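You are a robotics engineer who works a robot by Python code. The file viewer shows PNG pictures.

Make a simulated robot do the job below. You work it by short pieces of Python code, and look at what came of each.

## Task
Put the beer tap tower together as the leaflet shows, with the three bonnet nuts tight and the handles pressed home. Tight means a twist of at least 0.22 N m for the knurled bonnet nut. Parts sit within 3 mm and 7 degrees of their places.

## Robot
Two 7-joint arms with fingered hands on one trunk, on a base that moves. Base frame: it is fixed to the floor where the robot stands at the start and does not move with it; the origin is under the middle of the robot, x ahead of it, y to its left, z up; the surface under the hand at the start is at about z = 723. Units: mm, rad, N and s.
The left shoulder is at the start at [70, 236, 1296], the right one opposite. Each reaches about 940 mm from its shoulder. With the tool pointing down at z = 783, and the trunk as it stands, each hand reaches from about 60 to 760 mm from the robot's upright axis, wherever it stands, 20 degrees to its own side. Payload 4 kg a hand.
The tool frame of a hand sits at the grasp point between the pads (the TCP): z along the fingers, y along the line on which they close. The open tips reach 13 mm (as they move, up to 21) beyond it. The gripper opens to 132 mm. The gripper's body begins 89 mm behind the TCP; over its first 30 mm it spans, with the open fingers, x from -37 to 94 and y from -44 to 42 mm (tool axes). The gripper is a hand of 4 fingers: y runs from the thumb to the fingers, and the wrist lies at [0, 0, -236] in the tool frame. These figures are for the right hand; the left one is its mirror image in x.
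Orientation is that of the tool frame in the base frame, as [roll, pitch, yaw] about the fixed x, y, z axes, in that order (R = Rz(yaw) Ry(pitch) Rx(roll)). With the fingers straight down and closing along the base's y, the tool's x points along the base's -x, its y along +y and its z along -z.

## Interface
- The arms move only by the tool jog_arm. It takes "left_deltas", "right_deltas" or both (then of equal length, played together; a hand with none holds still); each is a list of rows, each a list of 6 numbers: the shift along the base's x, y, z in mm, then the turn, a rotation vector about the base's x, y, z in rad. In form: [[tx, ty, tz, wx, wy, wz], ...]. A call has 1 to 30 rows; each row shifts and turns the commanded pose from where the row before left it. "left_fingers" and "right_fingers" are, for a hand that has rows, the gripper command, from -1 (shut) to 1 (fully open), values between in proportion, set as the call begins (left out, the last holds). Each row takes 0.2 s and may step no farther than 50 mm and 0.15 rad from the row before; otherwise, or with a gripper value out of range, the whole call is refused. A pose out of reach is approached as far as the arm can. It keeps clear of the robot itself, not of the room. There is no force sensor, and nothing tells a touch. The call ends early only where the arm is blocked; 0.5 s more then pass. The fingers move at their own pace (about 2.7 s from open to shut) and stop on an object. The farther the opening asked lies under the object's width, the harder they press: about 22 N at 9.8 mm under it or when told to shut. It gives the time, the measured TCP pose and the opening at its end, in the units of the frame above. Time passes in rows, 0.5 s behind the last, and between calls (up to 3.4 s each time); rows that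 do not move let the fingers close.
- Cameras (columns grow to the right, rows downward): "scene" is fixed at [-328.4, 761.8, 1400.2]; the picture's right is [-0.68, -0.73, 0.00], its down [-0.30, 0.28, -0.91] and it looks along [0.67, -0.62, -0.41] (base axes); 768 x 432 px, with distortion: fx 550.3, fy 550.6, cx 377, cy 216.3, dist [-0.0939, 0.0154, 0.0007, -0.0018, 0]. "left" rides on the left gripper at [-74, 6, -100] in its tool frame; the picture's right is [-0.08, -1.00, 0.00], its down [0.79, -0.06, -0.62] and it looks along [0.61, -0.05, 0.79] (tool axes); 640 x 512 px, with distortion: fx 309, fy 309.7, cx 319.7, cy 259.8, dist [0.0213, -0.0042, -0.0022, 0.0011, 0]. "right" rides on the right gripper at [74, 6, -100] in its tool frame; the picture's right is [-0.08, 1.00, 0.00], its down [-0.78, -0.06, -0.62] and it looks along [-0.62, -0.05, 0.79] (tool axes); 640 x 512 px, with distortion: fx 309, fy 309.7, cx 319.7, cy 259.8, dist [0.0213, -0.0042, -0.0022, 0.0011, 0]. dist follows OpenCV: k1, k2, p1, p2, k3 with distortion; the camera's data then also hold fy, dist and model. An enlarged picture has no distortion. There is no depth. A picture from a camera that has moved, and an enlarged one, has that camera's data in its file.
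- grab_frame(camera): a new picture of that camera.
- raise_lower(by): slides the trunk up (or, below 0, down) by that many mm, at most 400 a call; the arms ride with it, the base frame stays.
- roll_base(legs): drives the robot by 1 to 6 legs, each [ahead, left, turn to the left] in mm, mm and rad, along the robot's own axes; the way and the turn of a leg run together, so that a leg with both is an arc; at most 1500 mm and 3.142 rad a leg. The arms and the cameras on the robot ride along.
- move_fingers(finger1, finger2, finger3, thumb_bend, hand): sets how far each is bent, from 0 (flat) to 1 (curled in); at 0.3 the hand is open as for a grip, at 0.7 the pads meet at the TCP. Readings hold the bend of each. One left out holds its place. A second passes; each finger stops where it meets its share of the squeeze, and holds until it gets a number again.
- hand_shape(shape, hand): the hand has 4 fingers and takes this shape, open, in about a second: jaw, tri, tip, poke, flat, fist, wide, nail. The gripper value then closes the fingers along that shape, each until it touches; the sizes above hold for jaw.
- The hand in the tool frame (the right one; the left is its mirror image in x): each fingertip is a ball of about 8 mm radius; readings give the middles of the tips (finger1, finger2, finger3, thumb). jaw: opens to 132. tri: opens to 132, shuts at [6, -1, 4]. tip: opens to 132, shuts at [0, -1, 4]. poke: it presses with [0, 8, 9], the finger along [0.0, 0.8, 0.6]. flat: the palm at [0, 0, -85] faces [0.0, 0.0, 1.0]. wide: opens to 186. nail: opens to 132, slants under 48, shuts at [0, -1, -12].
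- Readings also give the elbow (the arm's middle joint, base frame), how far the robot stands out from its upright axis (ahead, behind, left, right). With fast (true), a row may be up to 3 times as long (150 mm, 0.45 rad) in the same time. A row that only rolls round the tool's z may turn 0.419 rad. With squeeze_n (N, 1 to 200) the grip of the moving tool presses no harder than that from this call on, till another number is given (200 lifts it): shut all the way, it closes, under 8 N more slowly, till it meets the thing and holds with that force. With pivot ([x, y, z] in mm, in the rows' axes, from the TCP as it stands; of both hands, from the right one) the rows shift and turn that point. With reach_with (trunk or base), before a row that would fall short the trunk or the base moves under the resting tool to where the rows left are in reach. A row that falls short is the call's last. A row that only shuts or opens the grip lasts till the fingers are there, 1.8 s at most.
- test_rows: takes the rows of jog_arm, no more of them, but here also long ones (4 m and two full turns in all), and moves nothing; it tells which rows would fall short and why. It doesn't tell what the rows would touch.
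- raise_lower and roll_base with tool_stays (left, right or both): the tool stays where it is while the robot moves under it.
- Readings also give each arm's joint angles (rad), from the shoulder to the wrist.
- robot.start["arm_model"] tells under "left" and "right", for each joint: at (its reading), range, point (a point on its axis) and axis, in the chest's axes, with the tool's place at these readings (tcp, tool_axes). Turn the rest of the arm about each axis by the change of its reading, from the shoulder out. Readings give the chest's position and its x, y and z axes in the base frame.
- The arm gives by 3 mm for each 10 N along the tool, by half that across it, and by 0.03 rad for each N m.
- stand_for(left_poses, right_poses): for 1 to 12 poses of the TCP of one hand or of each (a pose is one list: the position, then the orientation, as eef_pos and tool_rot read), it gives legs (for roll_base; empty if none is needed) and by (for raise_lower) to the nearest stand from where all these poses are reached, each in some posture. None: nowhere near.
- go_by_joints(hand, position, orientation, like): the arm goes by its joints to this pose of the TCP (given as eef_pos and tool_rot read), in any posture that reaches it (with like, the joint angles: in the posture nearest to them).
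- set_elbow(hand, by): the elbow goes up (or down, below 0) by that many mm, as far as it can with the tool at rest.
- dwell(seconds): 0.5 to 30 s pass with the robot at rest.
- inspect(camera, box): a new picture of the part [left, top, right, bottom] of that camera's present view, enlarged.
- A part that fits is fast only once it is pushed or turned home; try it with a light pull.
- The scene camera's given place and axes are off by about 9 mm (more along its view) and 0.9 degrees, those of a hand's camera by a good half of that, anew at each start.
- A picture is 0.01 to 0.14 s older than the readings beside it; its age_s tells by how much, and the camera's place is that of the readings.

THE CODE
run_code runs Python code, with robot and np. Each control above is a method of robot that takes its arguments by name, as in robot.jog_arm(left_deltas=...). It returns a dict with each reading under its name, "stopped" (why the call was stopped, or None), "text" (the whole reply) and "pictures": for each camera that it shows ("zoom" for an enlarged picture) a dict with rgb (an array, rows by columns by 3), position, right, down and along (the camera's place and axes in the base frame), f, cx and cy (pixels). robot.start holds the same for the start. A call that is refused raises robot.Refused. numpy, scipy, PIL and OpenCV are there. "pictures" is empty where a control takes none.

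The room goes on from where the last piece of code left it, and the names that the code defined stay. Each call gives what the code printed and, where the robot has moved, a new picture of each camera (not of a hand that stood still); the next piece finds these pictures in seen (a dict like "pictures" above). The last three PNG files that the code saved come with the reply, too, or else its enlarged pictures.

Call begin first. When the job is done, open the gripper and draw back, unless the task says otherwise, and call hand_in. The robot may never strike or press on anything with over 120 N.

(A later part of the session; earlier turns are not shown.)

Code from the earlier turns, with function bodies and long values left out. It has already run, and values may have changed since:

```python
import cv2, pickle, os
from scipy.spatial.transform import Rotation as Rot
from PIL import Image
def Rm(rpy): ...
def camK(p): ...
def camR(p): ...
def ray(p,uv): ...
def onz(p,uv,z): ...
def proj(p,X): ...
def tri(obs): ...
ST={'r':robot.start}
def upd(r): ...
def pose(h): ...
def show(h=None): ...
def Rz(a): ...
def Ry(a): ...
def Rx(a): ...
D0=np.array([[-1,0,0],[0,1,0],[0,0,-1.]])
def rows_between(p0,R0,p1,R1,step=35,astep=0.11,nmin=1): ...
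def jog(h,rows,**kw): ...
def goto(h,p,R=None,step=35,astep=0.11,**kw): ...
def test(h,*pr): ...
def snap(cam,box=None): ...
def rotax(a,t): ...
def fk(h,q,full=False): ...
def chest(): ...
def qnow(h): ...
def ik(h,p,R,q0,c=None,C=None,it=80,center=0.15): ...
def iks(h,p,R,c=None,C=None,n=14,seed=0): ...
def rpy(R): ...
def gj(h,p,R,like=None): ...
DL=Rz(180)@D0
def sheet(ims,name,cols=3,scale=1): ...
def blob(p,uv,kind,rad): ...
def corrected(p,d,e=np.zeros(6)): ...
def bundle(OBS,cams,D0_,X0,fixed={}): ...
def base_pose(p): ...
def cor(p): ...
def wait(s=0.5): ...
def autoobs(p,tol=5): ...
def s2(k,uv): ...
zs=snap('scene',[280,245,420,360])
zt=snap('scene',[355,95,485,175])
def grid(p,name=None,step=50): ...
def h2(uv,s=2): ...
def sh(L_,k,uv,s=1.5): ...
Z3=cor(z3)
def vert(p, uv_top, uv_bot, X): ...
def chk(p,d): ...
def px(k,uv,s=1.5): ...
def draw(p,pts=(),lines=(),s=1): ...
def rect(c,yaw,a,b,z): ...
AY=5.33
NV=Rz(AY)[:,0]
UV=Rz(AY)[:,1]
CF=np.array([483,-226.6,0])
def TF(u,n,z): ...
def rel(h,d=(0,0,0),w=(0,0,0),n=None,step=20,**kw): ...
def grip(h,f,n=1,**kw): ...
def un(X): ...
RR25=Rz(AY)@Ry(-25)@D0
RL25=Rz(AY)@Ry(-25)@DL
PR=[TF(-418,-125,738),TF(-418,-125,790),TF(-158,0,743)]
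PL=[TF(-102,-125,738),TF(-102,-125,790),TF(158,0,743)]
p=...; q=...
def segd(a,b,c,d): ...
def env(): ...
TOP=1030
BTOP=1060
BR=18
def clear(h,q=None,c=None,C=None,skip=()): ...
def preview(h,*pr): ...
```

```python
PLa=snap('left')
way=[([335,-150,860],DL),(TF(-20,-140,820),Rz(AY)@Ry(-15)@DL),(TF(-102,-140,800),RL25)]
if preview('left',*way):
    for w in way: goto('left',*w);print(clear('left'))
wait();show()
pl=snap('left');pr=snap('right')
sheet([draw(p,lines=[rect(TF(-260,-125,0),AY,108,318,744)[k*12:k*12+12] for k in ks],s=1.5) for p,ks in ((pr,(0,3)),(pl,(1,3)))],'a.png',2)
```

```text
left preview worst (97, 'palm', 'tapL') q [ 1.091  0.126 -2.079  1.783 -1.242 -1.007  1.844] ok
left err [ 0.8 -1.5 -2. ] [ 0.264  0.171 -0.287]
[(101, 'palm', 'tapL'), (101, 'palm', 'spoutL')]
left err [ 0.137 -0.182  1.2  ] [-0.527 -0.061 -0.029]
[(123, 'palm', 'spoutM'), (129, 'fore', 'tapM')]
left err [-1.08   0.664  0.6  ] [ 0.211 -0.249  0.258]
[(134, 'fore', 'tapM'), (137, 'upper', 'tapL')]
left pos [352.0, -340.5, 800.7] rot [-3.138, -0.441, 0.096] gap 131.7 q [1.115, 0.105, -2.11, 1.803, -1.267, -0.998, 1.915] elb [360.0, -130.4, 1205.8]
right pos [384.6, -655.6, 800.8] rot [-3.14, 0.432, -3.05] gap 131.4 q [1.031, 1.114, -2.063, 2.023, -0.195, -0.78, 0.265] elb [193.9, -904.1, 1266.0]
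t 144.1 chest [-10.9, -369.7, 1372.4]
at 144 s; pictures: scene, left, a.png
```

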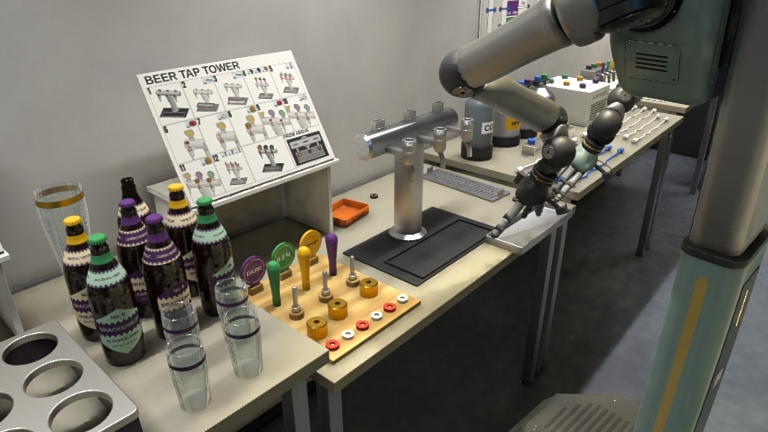

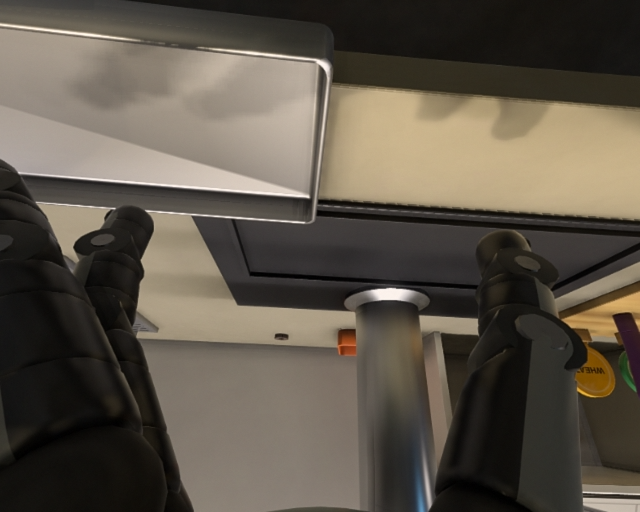

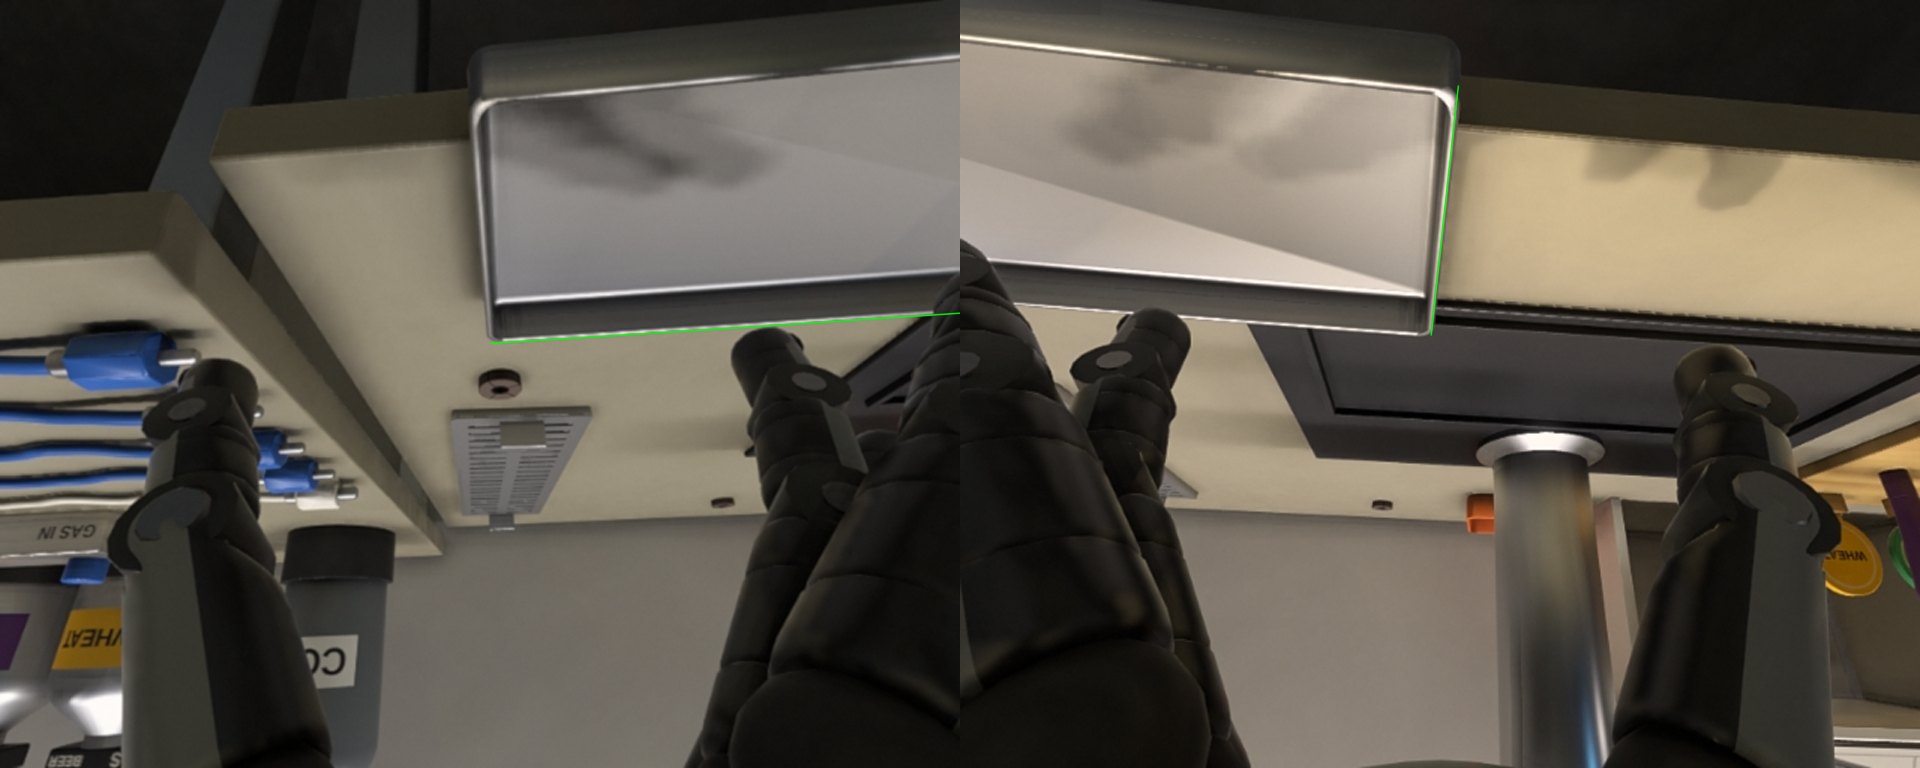

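```python
a=[un(onz(cor(pr),uv,744)) for uv in ((311,66),(325,227))];b=[un(onz(cor(pl),uv,744)) for uv in ((333,57),(315,223))];print(a,b)
eR=np.mean(a,0);eL=np.mean(b,0)
def jog2(dl,dr,wl=(0,0,0),wr=(0,0,0),step=15,n=None,**kw):
    dl=np.array(dl,float);dr=np.array(dr,float)
    n=n or max(1,int(np.ceil(max(np.linalg.norm(dl),np.linalg.norm(dr))/step)))
    return upd(robot.jog_arm(left_deltas=[[float(x) for x in np.r_[dl,np.radians(wl)]/n]]*n,right_deltas=[[float(x) for x in np.r_[dr,np.radians(wr)]/n]]*n,**kw))
def grip2(f,n=2,**kw):
    r=jog2((0,0,0),(0,0,0),n=n,left_fingers=f,right_fingers=f,**kw)
    for h in ('left','right'): print(h,'gap',r[h+'_finger_gap'],'tips',r[h+'_fingertips'][1],r[h+'_fingertips'][3],'un',un(r[h+'_eef_pos']))
grip2(-0.6,8)
tL=TF(eL[0]-1,eL[1]-2,770);tR=TF(eR[0]+1,eR[1]-2,770)
jog2(tL-pose('left')[0],tR-pose('right')[0]);wait();ims=[snap('left')['rgb'],snap('right')['rgb']]
tL[2]=tR[2]=740
jog2(tL-pose('left')[0],tR-pose('right')[0],step=8);wait();grip2(-0.6)
ims+=[snap('left')['rgb'],snap('right')['rgb']]
sheet(ims,'a.png',2)
```

```text
[array([-419.668, -178.643,  744.   ]), array([-419.618,  -72.815,  744.   ])] [array([-100.53 , -178.909,  744.   ]), array([-100.063,  -71.341,  744.   ])]
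left gap 27.4 tips [-0.2, 21.5, 4.8] [0.7, -23.1, 3.3] un [-101.239 -141.014  800.7  ]
right gap 26.7 tips [0.0, 20.7, 5.0] [-0.5, -23.3, 2.6] un [-418.005 -137.825  800.8  ]
left gap 27.4 tips [-0.2, 21.5, 4.8] [0.7, -23.1, 3.3] un [-101.301 -126.356  740.6  ]
right gap 27.3 tips [0.0, 20.7, 5.0] [-0.5, -23.3, 2.6] un [-418.616 -128.04   738.2  ]
at 152 s; pictures: scene, right, left, a.png
```

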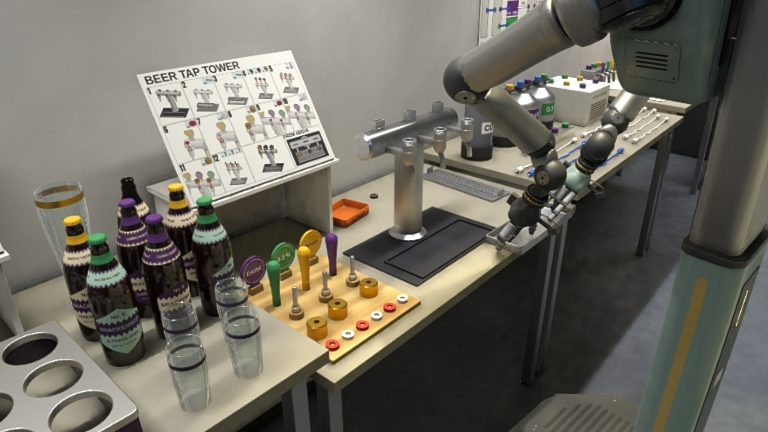

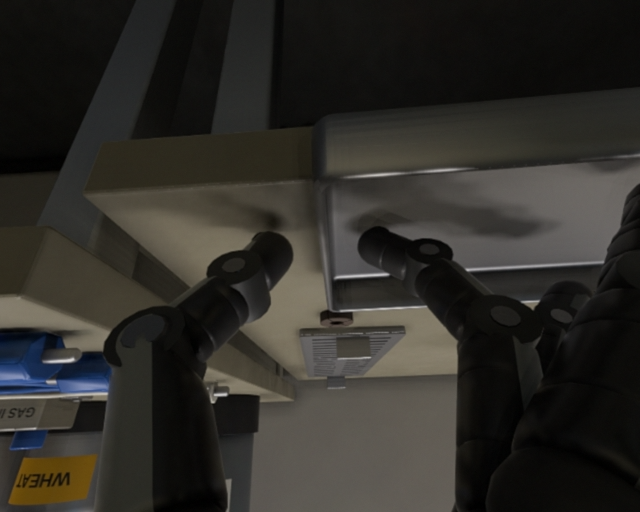

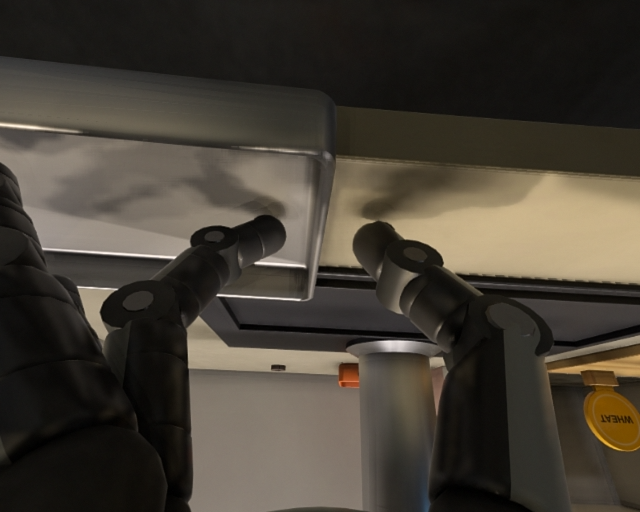

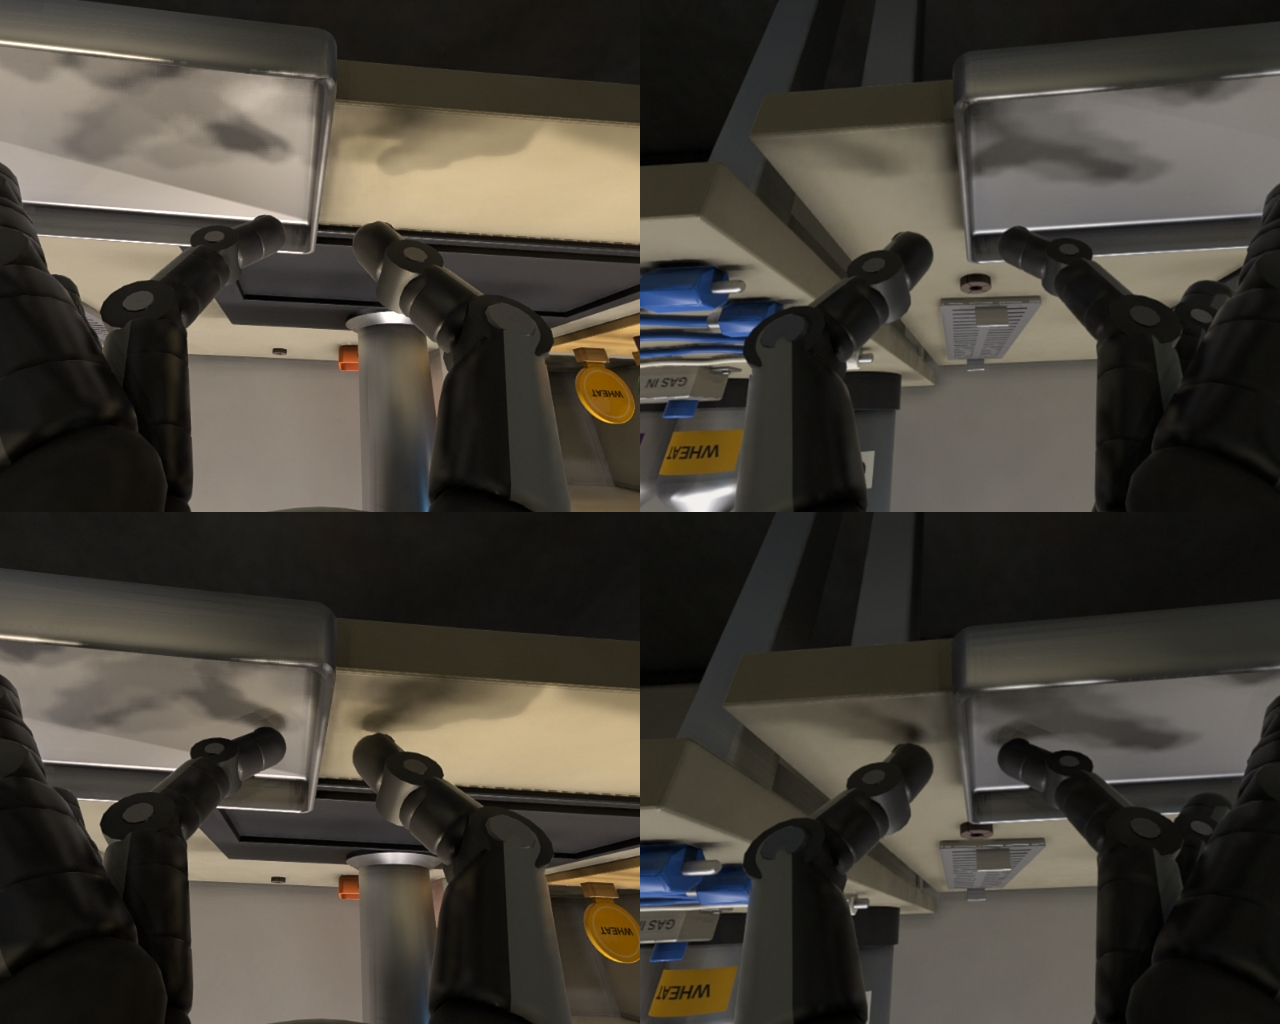

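```python
jog2((0,0,0),(0,0,1))
grip2(-0.88,3,squeeze_n=12);grip2(-1,4,squeeze_n=12);wait()
ims=[snap('left')['rgb'],snap('right')['rgb']]
jog2((0,0,20),(0,0,20),step=5);wait();grip2(-1,1)
ims+=[snap('left')['rgb'],snap('right')['rgb']]
sheet(ims,'a.png',2);a=snap('scene',[440,170,600,270])
```

```text
left gap 7.7 tips [0.5, 11.6, 5.7] [-0.6, -13.9, 3.7] un [-101.301 -126.356  740.5  ]
right gap 8.4 tips [-0.7, 13.0, 4.8] [0.3, -13.5, 4.5] un [-418.716 -128.049  738.5  ]
left gap 0.0 tips [-0.1, 7.5, 6.0] [-0.1, -7.6, 3.7] un [-101.5   -126.375  740.   ]
right gap 0.0 tips [0.2, 7.5, 5.2] [0.2, -9.2, 3.0] un [-418.734 -127.85   738.2  ]
left gap 0.0 tips [-0.9, 7.9, 4.4] [-0.5, -8.8, 2.5] un [-102.822 -126.197  760.5  ]
right gap 0.0 tips [-0.1, 7.1, 4.6] [-0.2, -8.0, 2.6] un [-418.417 -128.021  760.3  ]
at 159 s; pictures: scene, right, left, a.png
```

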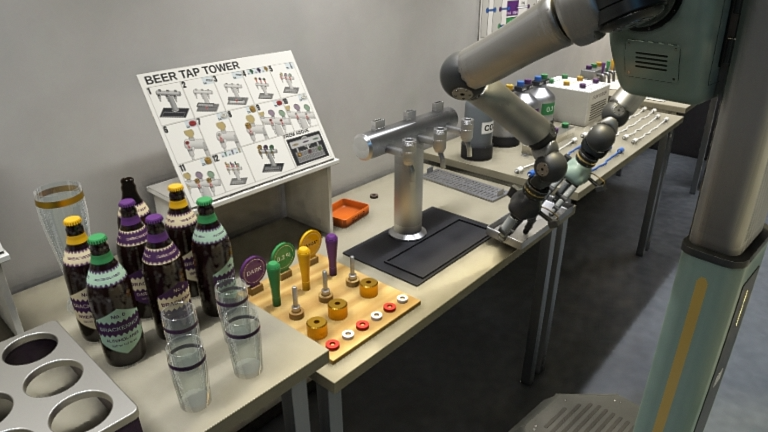

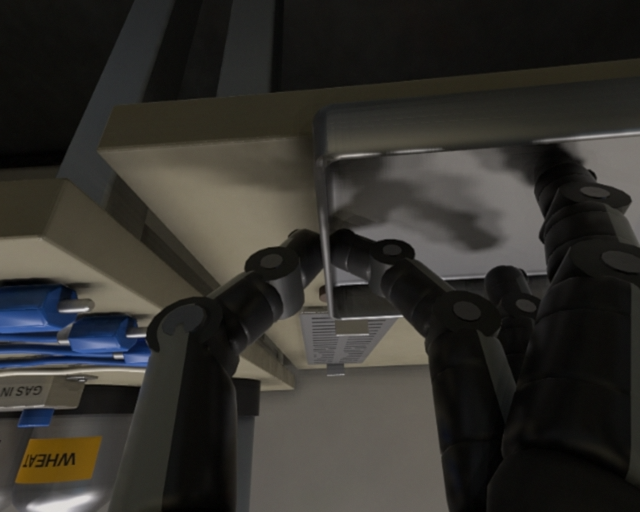

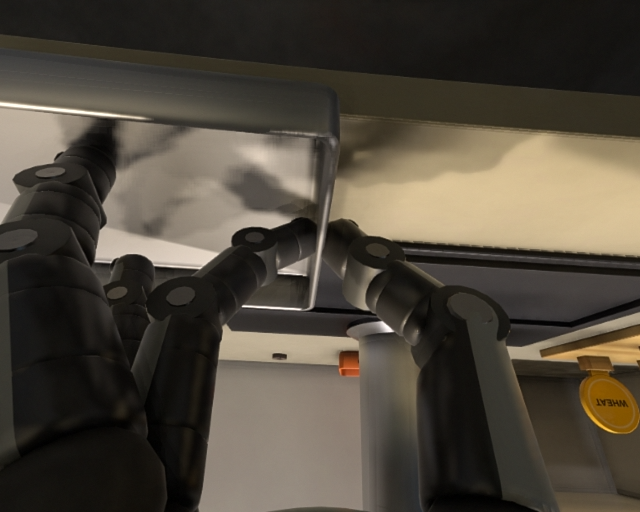

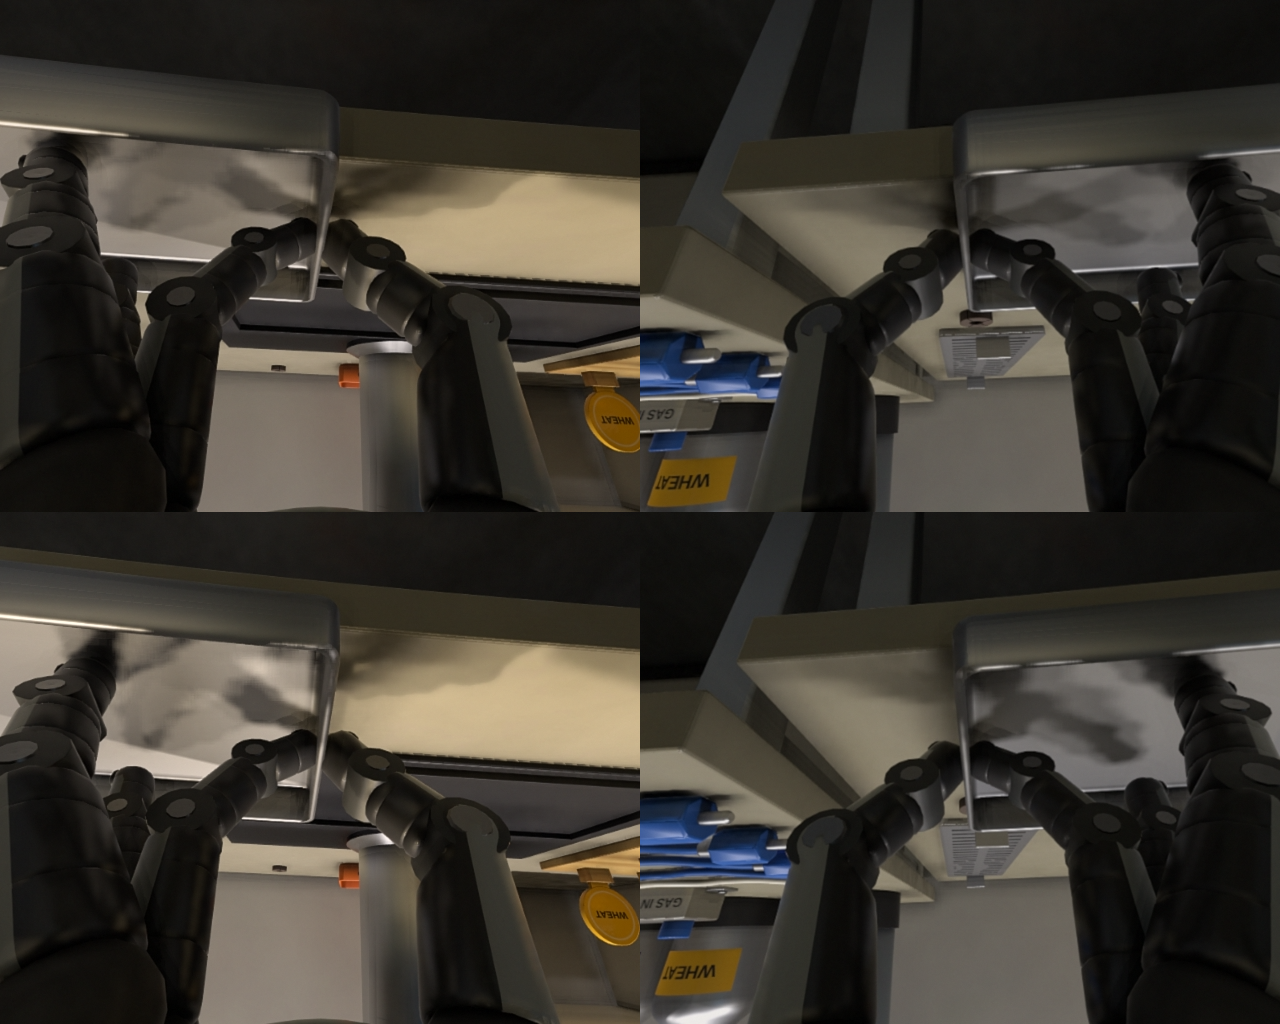

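```python
def fing(h): r=ST['r'];print(h,r[h+'_shape'],'gap',r[h+'_finger_gap'],'bend',r[h+'_bend'],'tips',r[h+'_fingertips'])
fing('left');fing('right')
jog2((0,0,-20),(0,0,-20),step=4);wait()
fing('left');fing('right')
for h in ('left','right'):
    upd(robot.move_fingers(hand=h,finger1=0.0,finger3=0.0));fing(h)
wait();fing('left');fing('right')
```

```text
left tip gap 0.0 bend [0.24, 0.71, 0.25, 0.71] tips [[-23.1, 80.2, 1.9], [-0.9, 7.9, 4.4], [22.7, 79.2, 4.3], [-0.5, -8.8, 2.5]]
right tip gap 0.0 bend [0.22, 0.71, 0.27, 0.7] tips [[23.4, 82.5, 2.0], [-0.1, 7.1, 4.6], [-23.5, 77.8, 4.0], [-0.2, -8.0, 2.6]]
left tip gap 0.0 bend [0.24, 0.7, 0.25, 0.71] tips [[-23.1, 80.2, 1.9], [-0.9, 7.9, 4.4], [22.7, 79.2, 4.3], [-0.3, -7.9, 3.1]]
right tip gap 0.0 bend [0.22, 0.71, 0.27, 0.7] tips [[23.4, 82.5, 2.0], [-0.1, 7.1, 4.6], [-23.5, 77.8, 4.0], [-0.2, -8.0, 2.6]]
left fingers gap 94.2 bend [0.07, 0.7, 0.07, 0.71] tips [[-23.0, 97.8, -8.3], [-0.9, 7.9, 4.4], [23.1, 96.8, -7.1], [-0.3, -7.9, 3.1]]
right fingers gap 95.2 bend [0.05, 0.71, 0.08, 0.71] tips [[23.1, 98.8, -9.2], [-0.1, 7.1, 4.6], [-22.4, 96.7, -7.8], [-0.2, -8.0, 2.6]]
left fingers gap 97.4 bend [0.04, 0.7, 0.04, 0.71] tips [[-22.5, 101.8, -10.9], [-0.9, 7.9, 4.4], [23.6, 98.7, -9.0], [-0.3, -7.9, 3.1]]
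right fingers gap 95.8 bend [0.05, 0.71, 0.05, 0.71] tips [[23.9, 99.7, -9.8], [-0.1, 7.1, 4.6], [-22.5, 99.1, -9.5], [-0.2, -8.0, 2.6]]
at 163 s; pictures: scene, right, left
```

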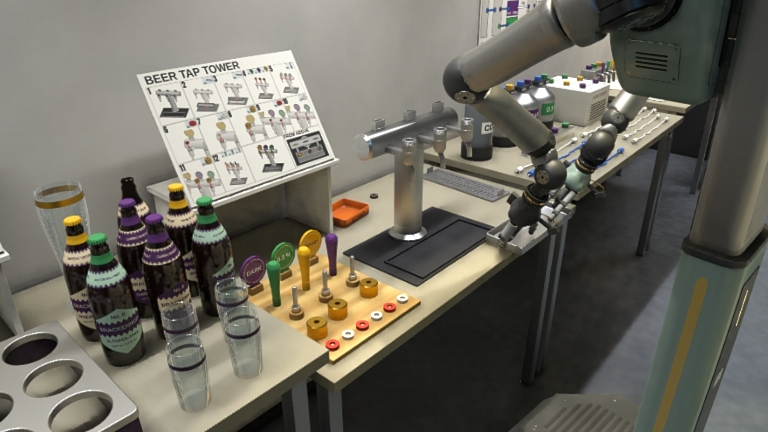

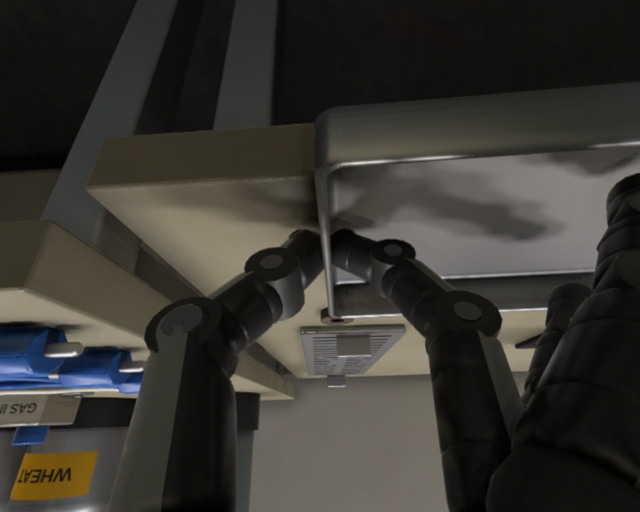

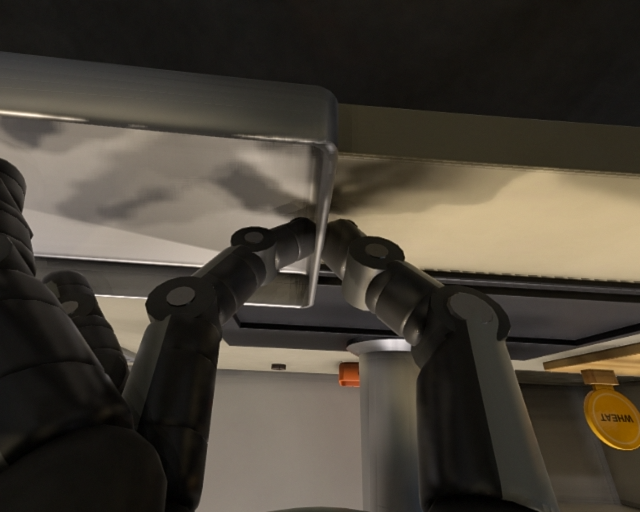

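```python
def mf(h,**k): upd(robot.move_fingers(hand=h,**k));fing(h)
for h in ('left','right'): mf(h,finger2=0.66,thumb_bend=0.66)
wait();ims=[snap('left')['rgb'],snap('right')['rgb']]
for h in ('left','right'): mf(h,finger2=0.76,thumb_bend=0.76)
wait()
jog2((0,0,20),(0,0,20),step=5);wait();fing('left');fing('right')
ims+=[snap('left')['rgb'],snap('right')['rgb']]
sheet(ims,'a.png',2);a=snap('scene',[440,170,600,270])
```

```text
left fingers gap 107.0 bend [0.02, 0.66, 0.0, 0.66] tips [[-23.4, 102.8, -13.3], [-0.2, 13.6, 5.3], [23.0, 103.0, -13.2], [0.1, -15.7, 3.0]]
right fingers gap 107.3 bend [0.01, 0.67, 0.0, 0.65] tips [[23.3, 103.0, -12.9], [-0.1, 14.4, 5.6], [-22.8, 106.2, -16.2], [0.0, -16.8, 3.0]]
left fingers gap 96.1 bend [0.02, 0.69, 0.0, 0.72] tips [[-23.4, 102.8, -13.3], [-0.2, 9.6, 4.5], [22.2, 104.5, -13.3], [0.2, -6.5, 0.2]]
right fingers gap 100.6 bend [0.0, 0.71, 0.0, 0.69] tips [[22.4, 103.7, -12.9], [0.4, 8.6, 1.9], [-22.8, 106.2, -16.2], [-0.1, -8.7, 2.1]]
left fingers gap 96.5 bend [0.02, 0.69, 0.0, 0.72] tips [[-23.4, 102.8, -13.3], [-0.2, 9.6, 4.5], [22.2, 104.5, -13.3], [0.2, -6.4, 1.9]]
right fingers gap 100.5 bend [0.0, 0.71, 0.0, 0.69] tips [[22.4, 103.7, -12.9], [0.4, 8.6, 1.9], [-22.8, 106.2, -16.2], [-0.1, -8.7, 2.1]]
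at 170 s; pictures: scene, right, left, a.png
```

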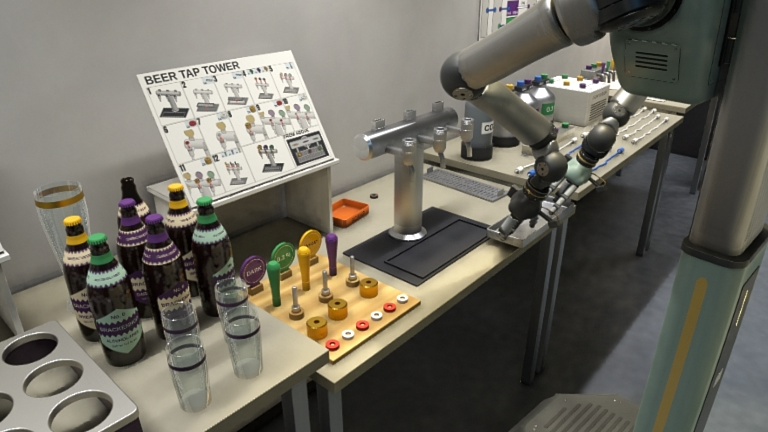

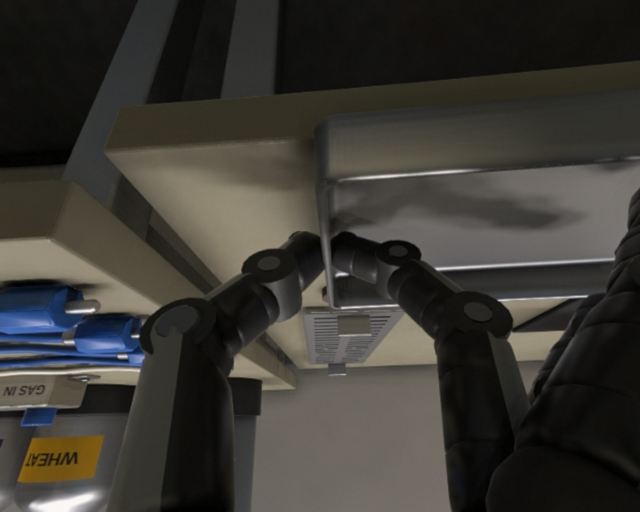

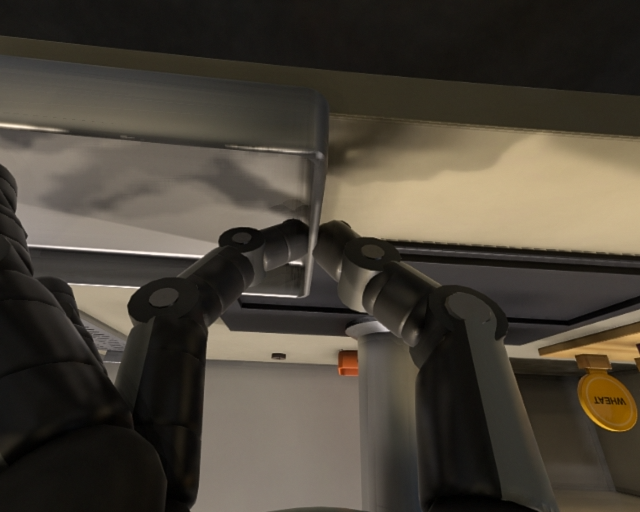

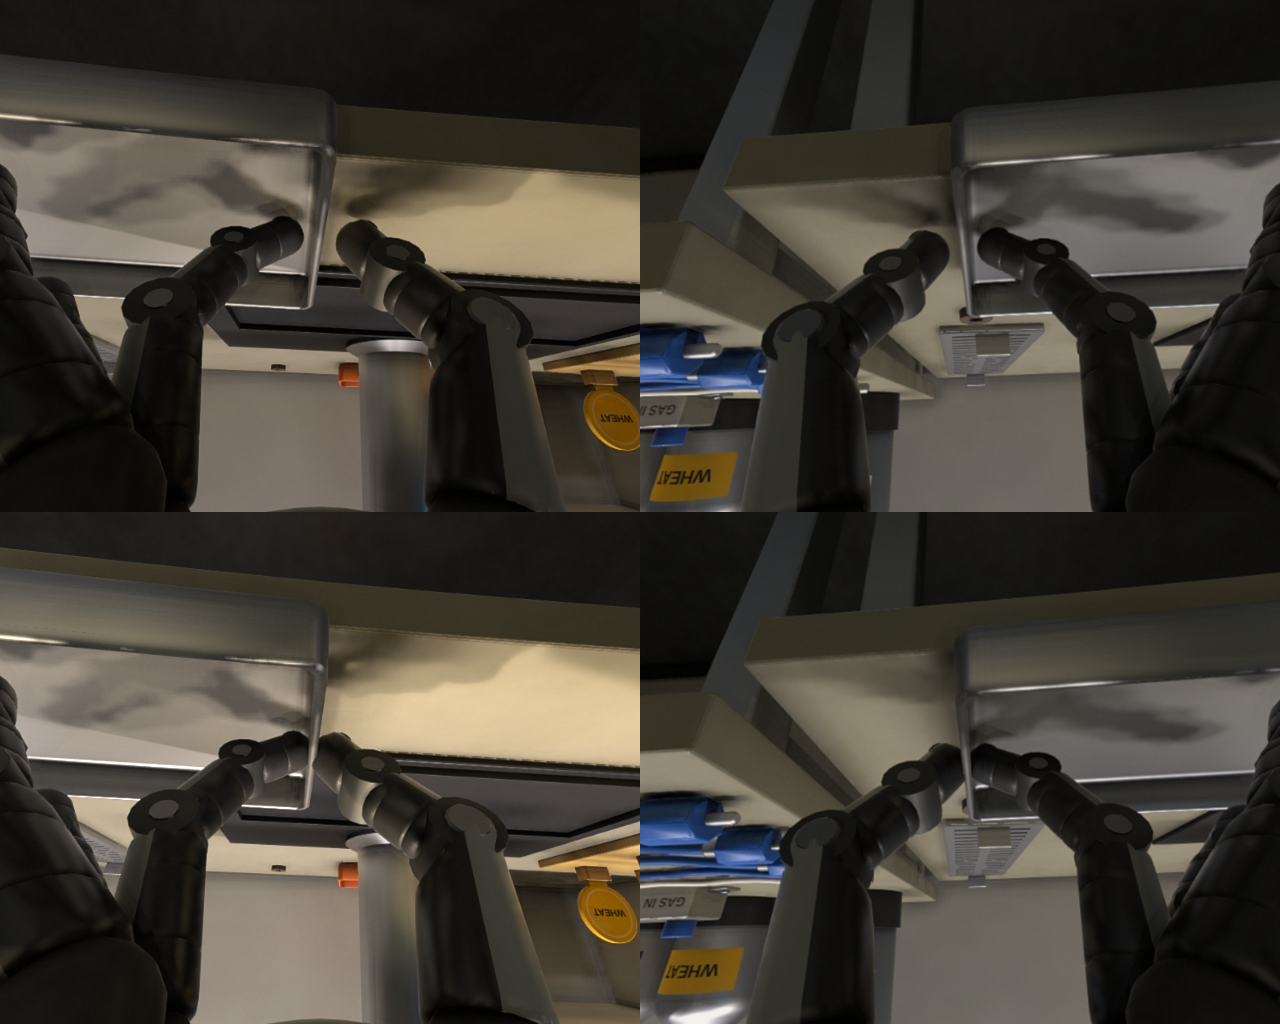

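```python
jog2((0,0,10),(0,0,10),step=5)
d1=UV*260;d2=NV*125
ok=[preview(h,(pose(h)[0]+d1,pose(h)[1]),(pose(h)[0]+d1+d2,pose(h)[1]),(pose(h)[0]+d1+d2-[0,0,25],pose(h)[1])) for h in ('left','right')]
if all(ok):
    jog2(d1,d1,step=13);print(clear('left'),clear('right'))
    jog2(d2*0.6,d2*0.6,step=12);print(clear('left'),clear('right'))
wait();show();fing('left');fing('right')
a=snap('scene',[340,110,560,300])
```

```text
left preview worst (27, 'palm', 'spoutL') q [ 0.931  0.917 -1.909  1.659 -0.296 -0.694  0.485] ok
right preview worst (31, 'palm', 'spoutR') q [ 0.79   0.3   -1.608  1.365 -0.593 -0.926  0.456] right hand would fall short: row 1, 2, 3 (row 1: the arm would meet the other arm; short by 27.0 mm and 0.0 rad; another posture of the arm reaches the last pose; with reach_with the robot looks for a place from which the rows are in reach)
left pos [366.1, -339.7, 769.8] rot [-3.136, -0.442, 0.094] gap 96.5 q [1.108, 0.108, -2.171, 1.705, -1.063, -0.979, 1.742] elb [360.5, -122.9, 1201.3]
right pos [394.0, -658.1, 768.3] rot [-3.138, 0.436, -3.052] gap 100.5 q [0.974, 1.038, -2.059, 1.895, -0.129, -0.738, 0.241] elb [211.4, -887.9, 1252.3]
t 171.1 chest [-10.9, -370.0, 1374.6]
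left fingers gap 96.5 bend [0.02, 0.69, 0.0, 0.72] tips [[-23.4, 102.8, -13.3], [-0.2, 9.6, 4.5], [22.2, 104.5, -13.3], [0.2, -6.4, 1.9]]
right fingers gap 100.5 bend [0.0, 0.71, 0.0, 0.69] tips [[22.4, 103.7, -12.9], [0.4, 8.6, 1.9], [-22.8, 106.2, -16.2], [-0.1, -8.7, 2.1]]
at 171 s; pictures: scene, right, left, 273_zoom.png
```

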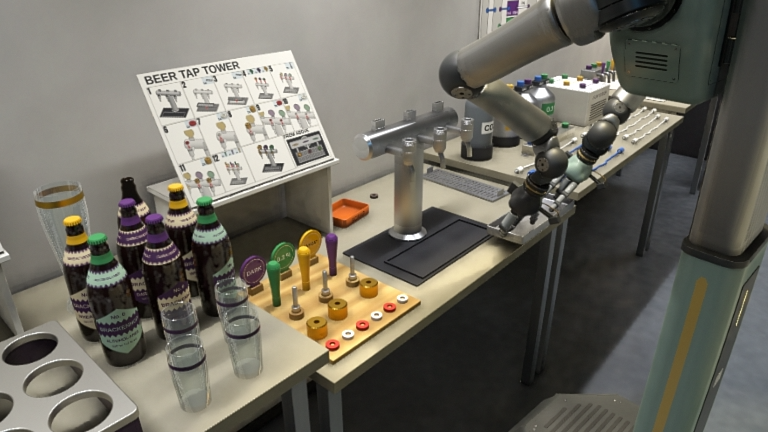

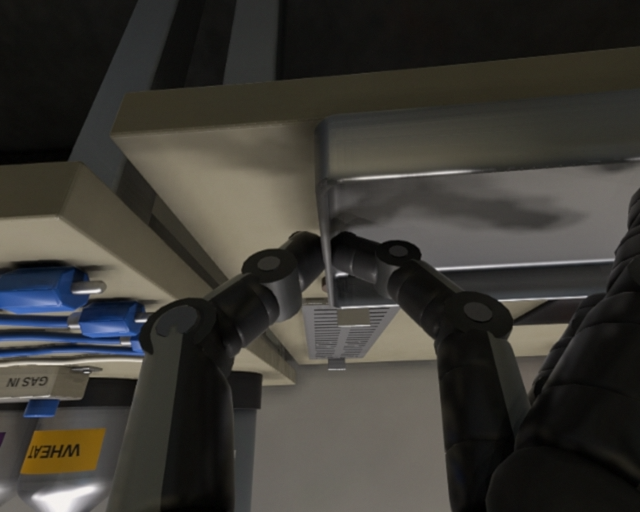

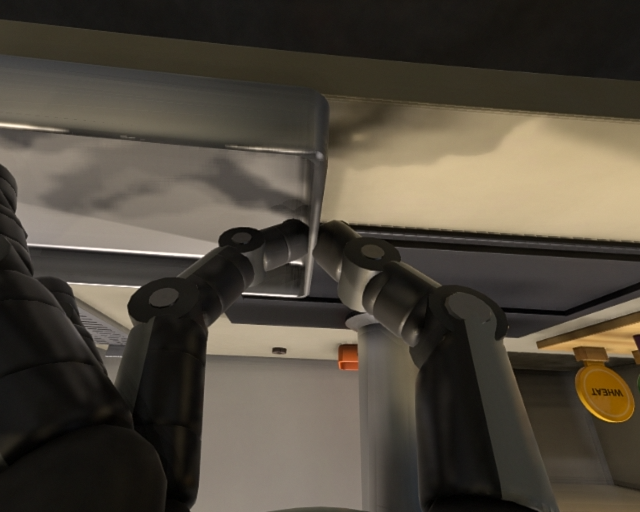

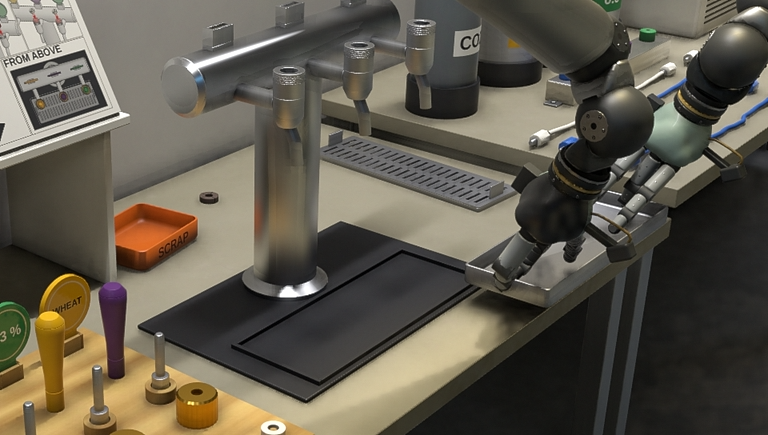

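```python
print('spout',un(tri([(cor(zt),h2((1012,797))),(cor(PLa),(214,254))])[0]))
def test2(*ds):
    rows=[[float(x) for x in d]+[0,0,0] for d in ds];r=robot.test_rows(left_deltas=rows,right_deltas=rows);print(r['text'].split('\n')[0]);return 'every row' in r['text']
if test2(d1,[0,0,-10],d2,[0,0,-15]):
    jog2(d1,d1,step=13);print(clear('left'),clear('right'))
    jog2(d2*0.7+[0,0,-9],d2*0.7+[0,0,-9],step=10);print(clear('left'),clear('right'))
wait();show();fing('left');fing('right')
a=snap('scene',[340,110,560,300])
```

```text
spout [ -0.996   9.235 939.44 ]
every row is in reach
[(137, 'palm', 'spoutL'), (160, 'palm', 'tapL')] [(137, 'palm', 'spoutR'), (159, 'palm', 'tapR')]
[(64, 'palm', 'spoutL'), (87, 'palm', 'tapL')] [(63, 'palm', 'spoutR'), (86, 'palm', 'tapR')]
left pos [428.6, -70.0, 761.6] rot [-3.139, -0.44, 0.097] gap 96.6 q [0.958, 0.991, -1.977, 1.819, -0.251, -0.782, 0.487] elb [226.5, 143.9, 1242.8]
right pos [458.4, -388.6, 760.6] rot [-3.136, 0.436, -3.052] gap 100.6 q [0.801, 0.356, -1.644, 1.539, -0.67, -1.014, 0.588] elb [291.2, -698.9, 1137.9]
t 178.2 chest [-12.1, -365.5, 1374.3]
left fingers gap 96.6 bend [0.02, 0.7, 0.0, 0.72] tips [[-23.4, 102.8, -13.3], [-0.2, 9.6, 4.5], [22.2, 104.5, -13.3], [0.2, -6.4, 1.9]]
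right fingers gap 100.6 bend [0.0, 0.71, 0.0, 0.69] tips [[22.4, 103.7, -12.9], [0.1, 7.8, 2.9], [-22.8, 106.2, -16.2], [-0.2, -8.0, 2.5]]
at 178 s; pictures: scene, right, left, 279_zoom.png
```

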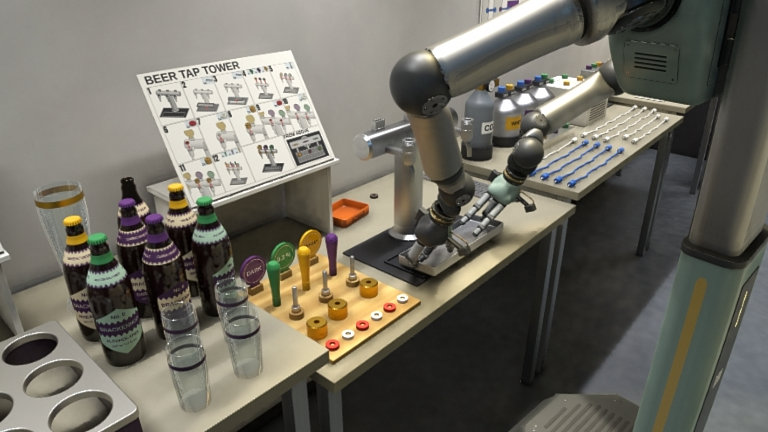

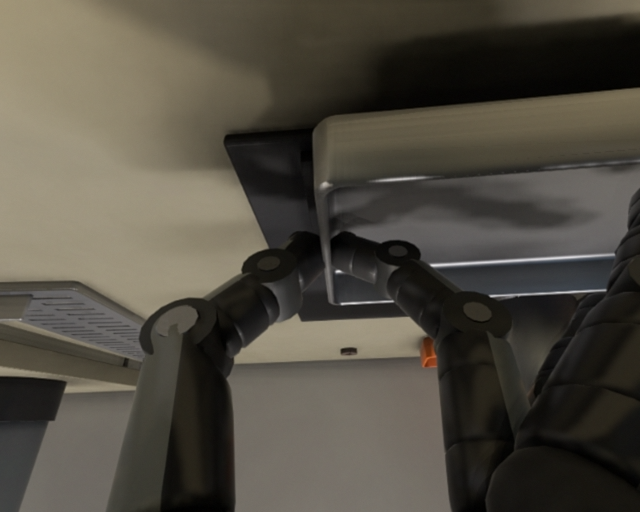

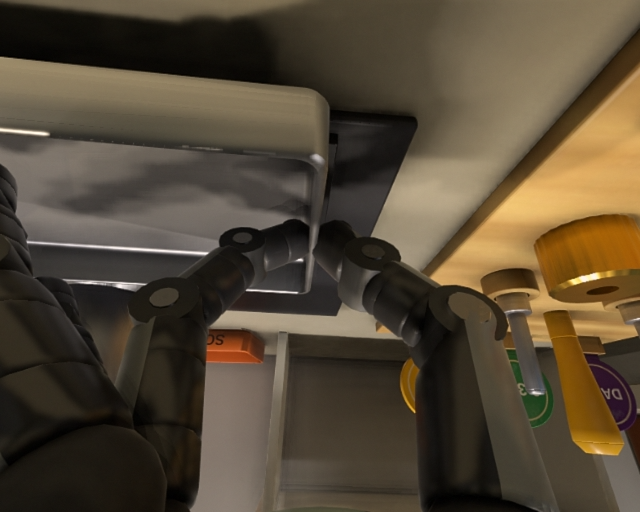

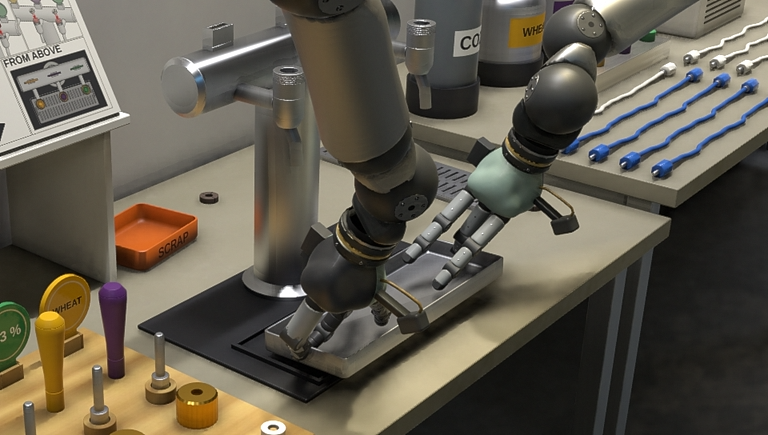

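```python
Zs=cor(zs)
for nm,uv,z in (('matFL',(1273,302),723.5),('frBLo',(1023,119),728.5),('frFLo',(1318,246),728.5),('matBL',(713,58),723.5)): print(nm,un(onz(Zs,h2(uv),z)))
print('lip h',vert(Zs,h2((1318,246)),h2((1318,256)),onz(Zs,h2((1318,246)),728.5)),vert(Zs,h2((1023,119)),h2((1023,134)),onz(Zs,h2((1023,119)),728.5)))
for nm,uv,z in (('matFR',(464,358),723.5),('frBRo',(256,309),728.5),('frFRo',(431,363),728.5),('matBR',(128,249),723.5)): print(nm,un(onz(Z3,uv,z)))
zl=snap('left',[270,70,430,200]);zr=snap('right',[210,95,370,225]);zc=snap('scene',[375,225,465,290])
sheet([zl['rgb'],zr['rgb']],'a.png',2,1.5);Image.fromarray(cv2.resize(zc['rgb'],None,fx=2,fy=2,interpolation=cv2.INTER_CUBIC)).save('b.png')
```

```text
matFL [192.419 -67.877 723.5  ]
frBLo [163.456  59.289 728.5  ]
frFLo [163.565 -63.102 728.5  ]
matBL [194.699 172.973 723.5  ]
lip h [728.5 724.9] [728.5 722.8]
matFR [-196.972  -67.713  723.5  ]
frBRo [-164.669   55.754  728.5  ]
frFRo [-169.4    -61.549  728.5  ]
matBR [-195.817  173.859  723.5  ]
at 178 s; pictures: a.png, b.png
```

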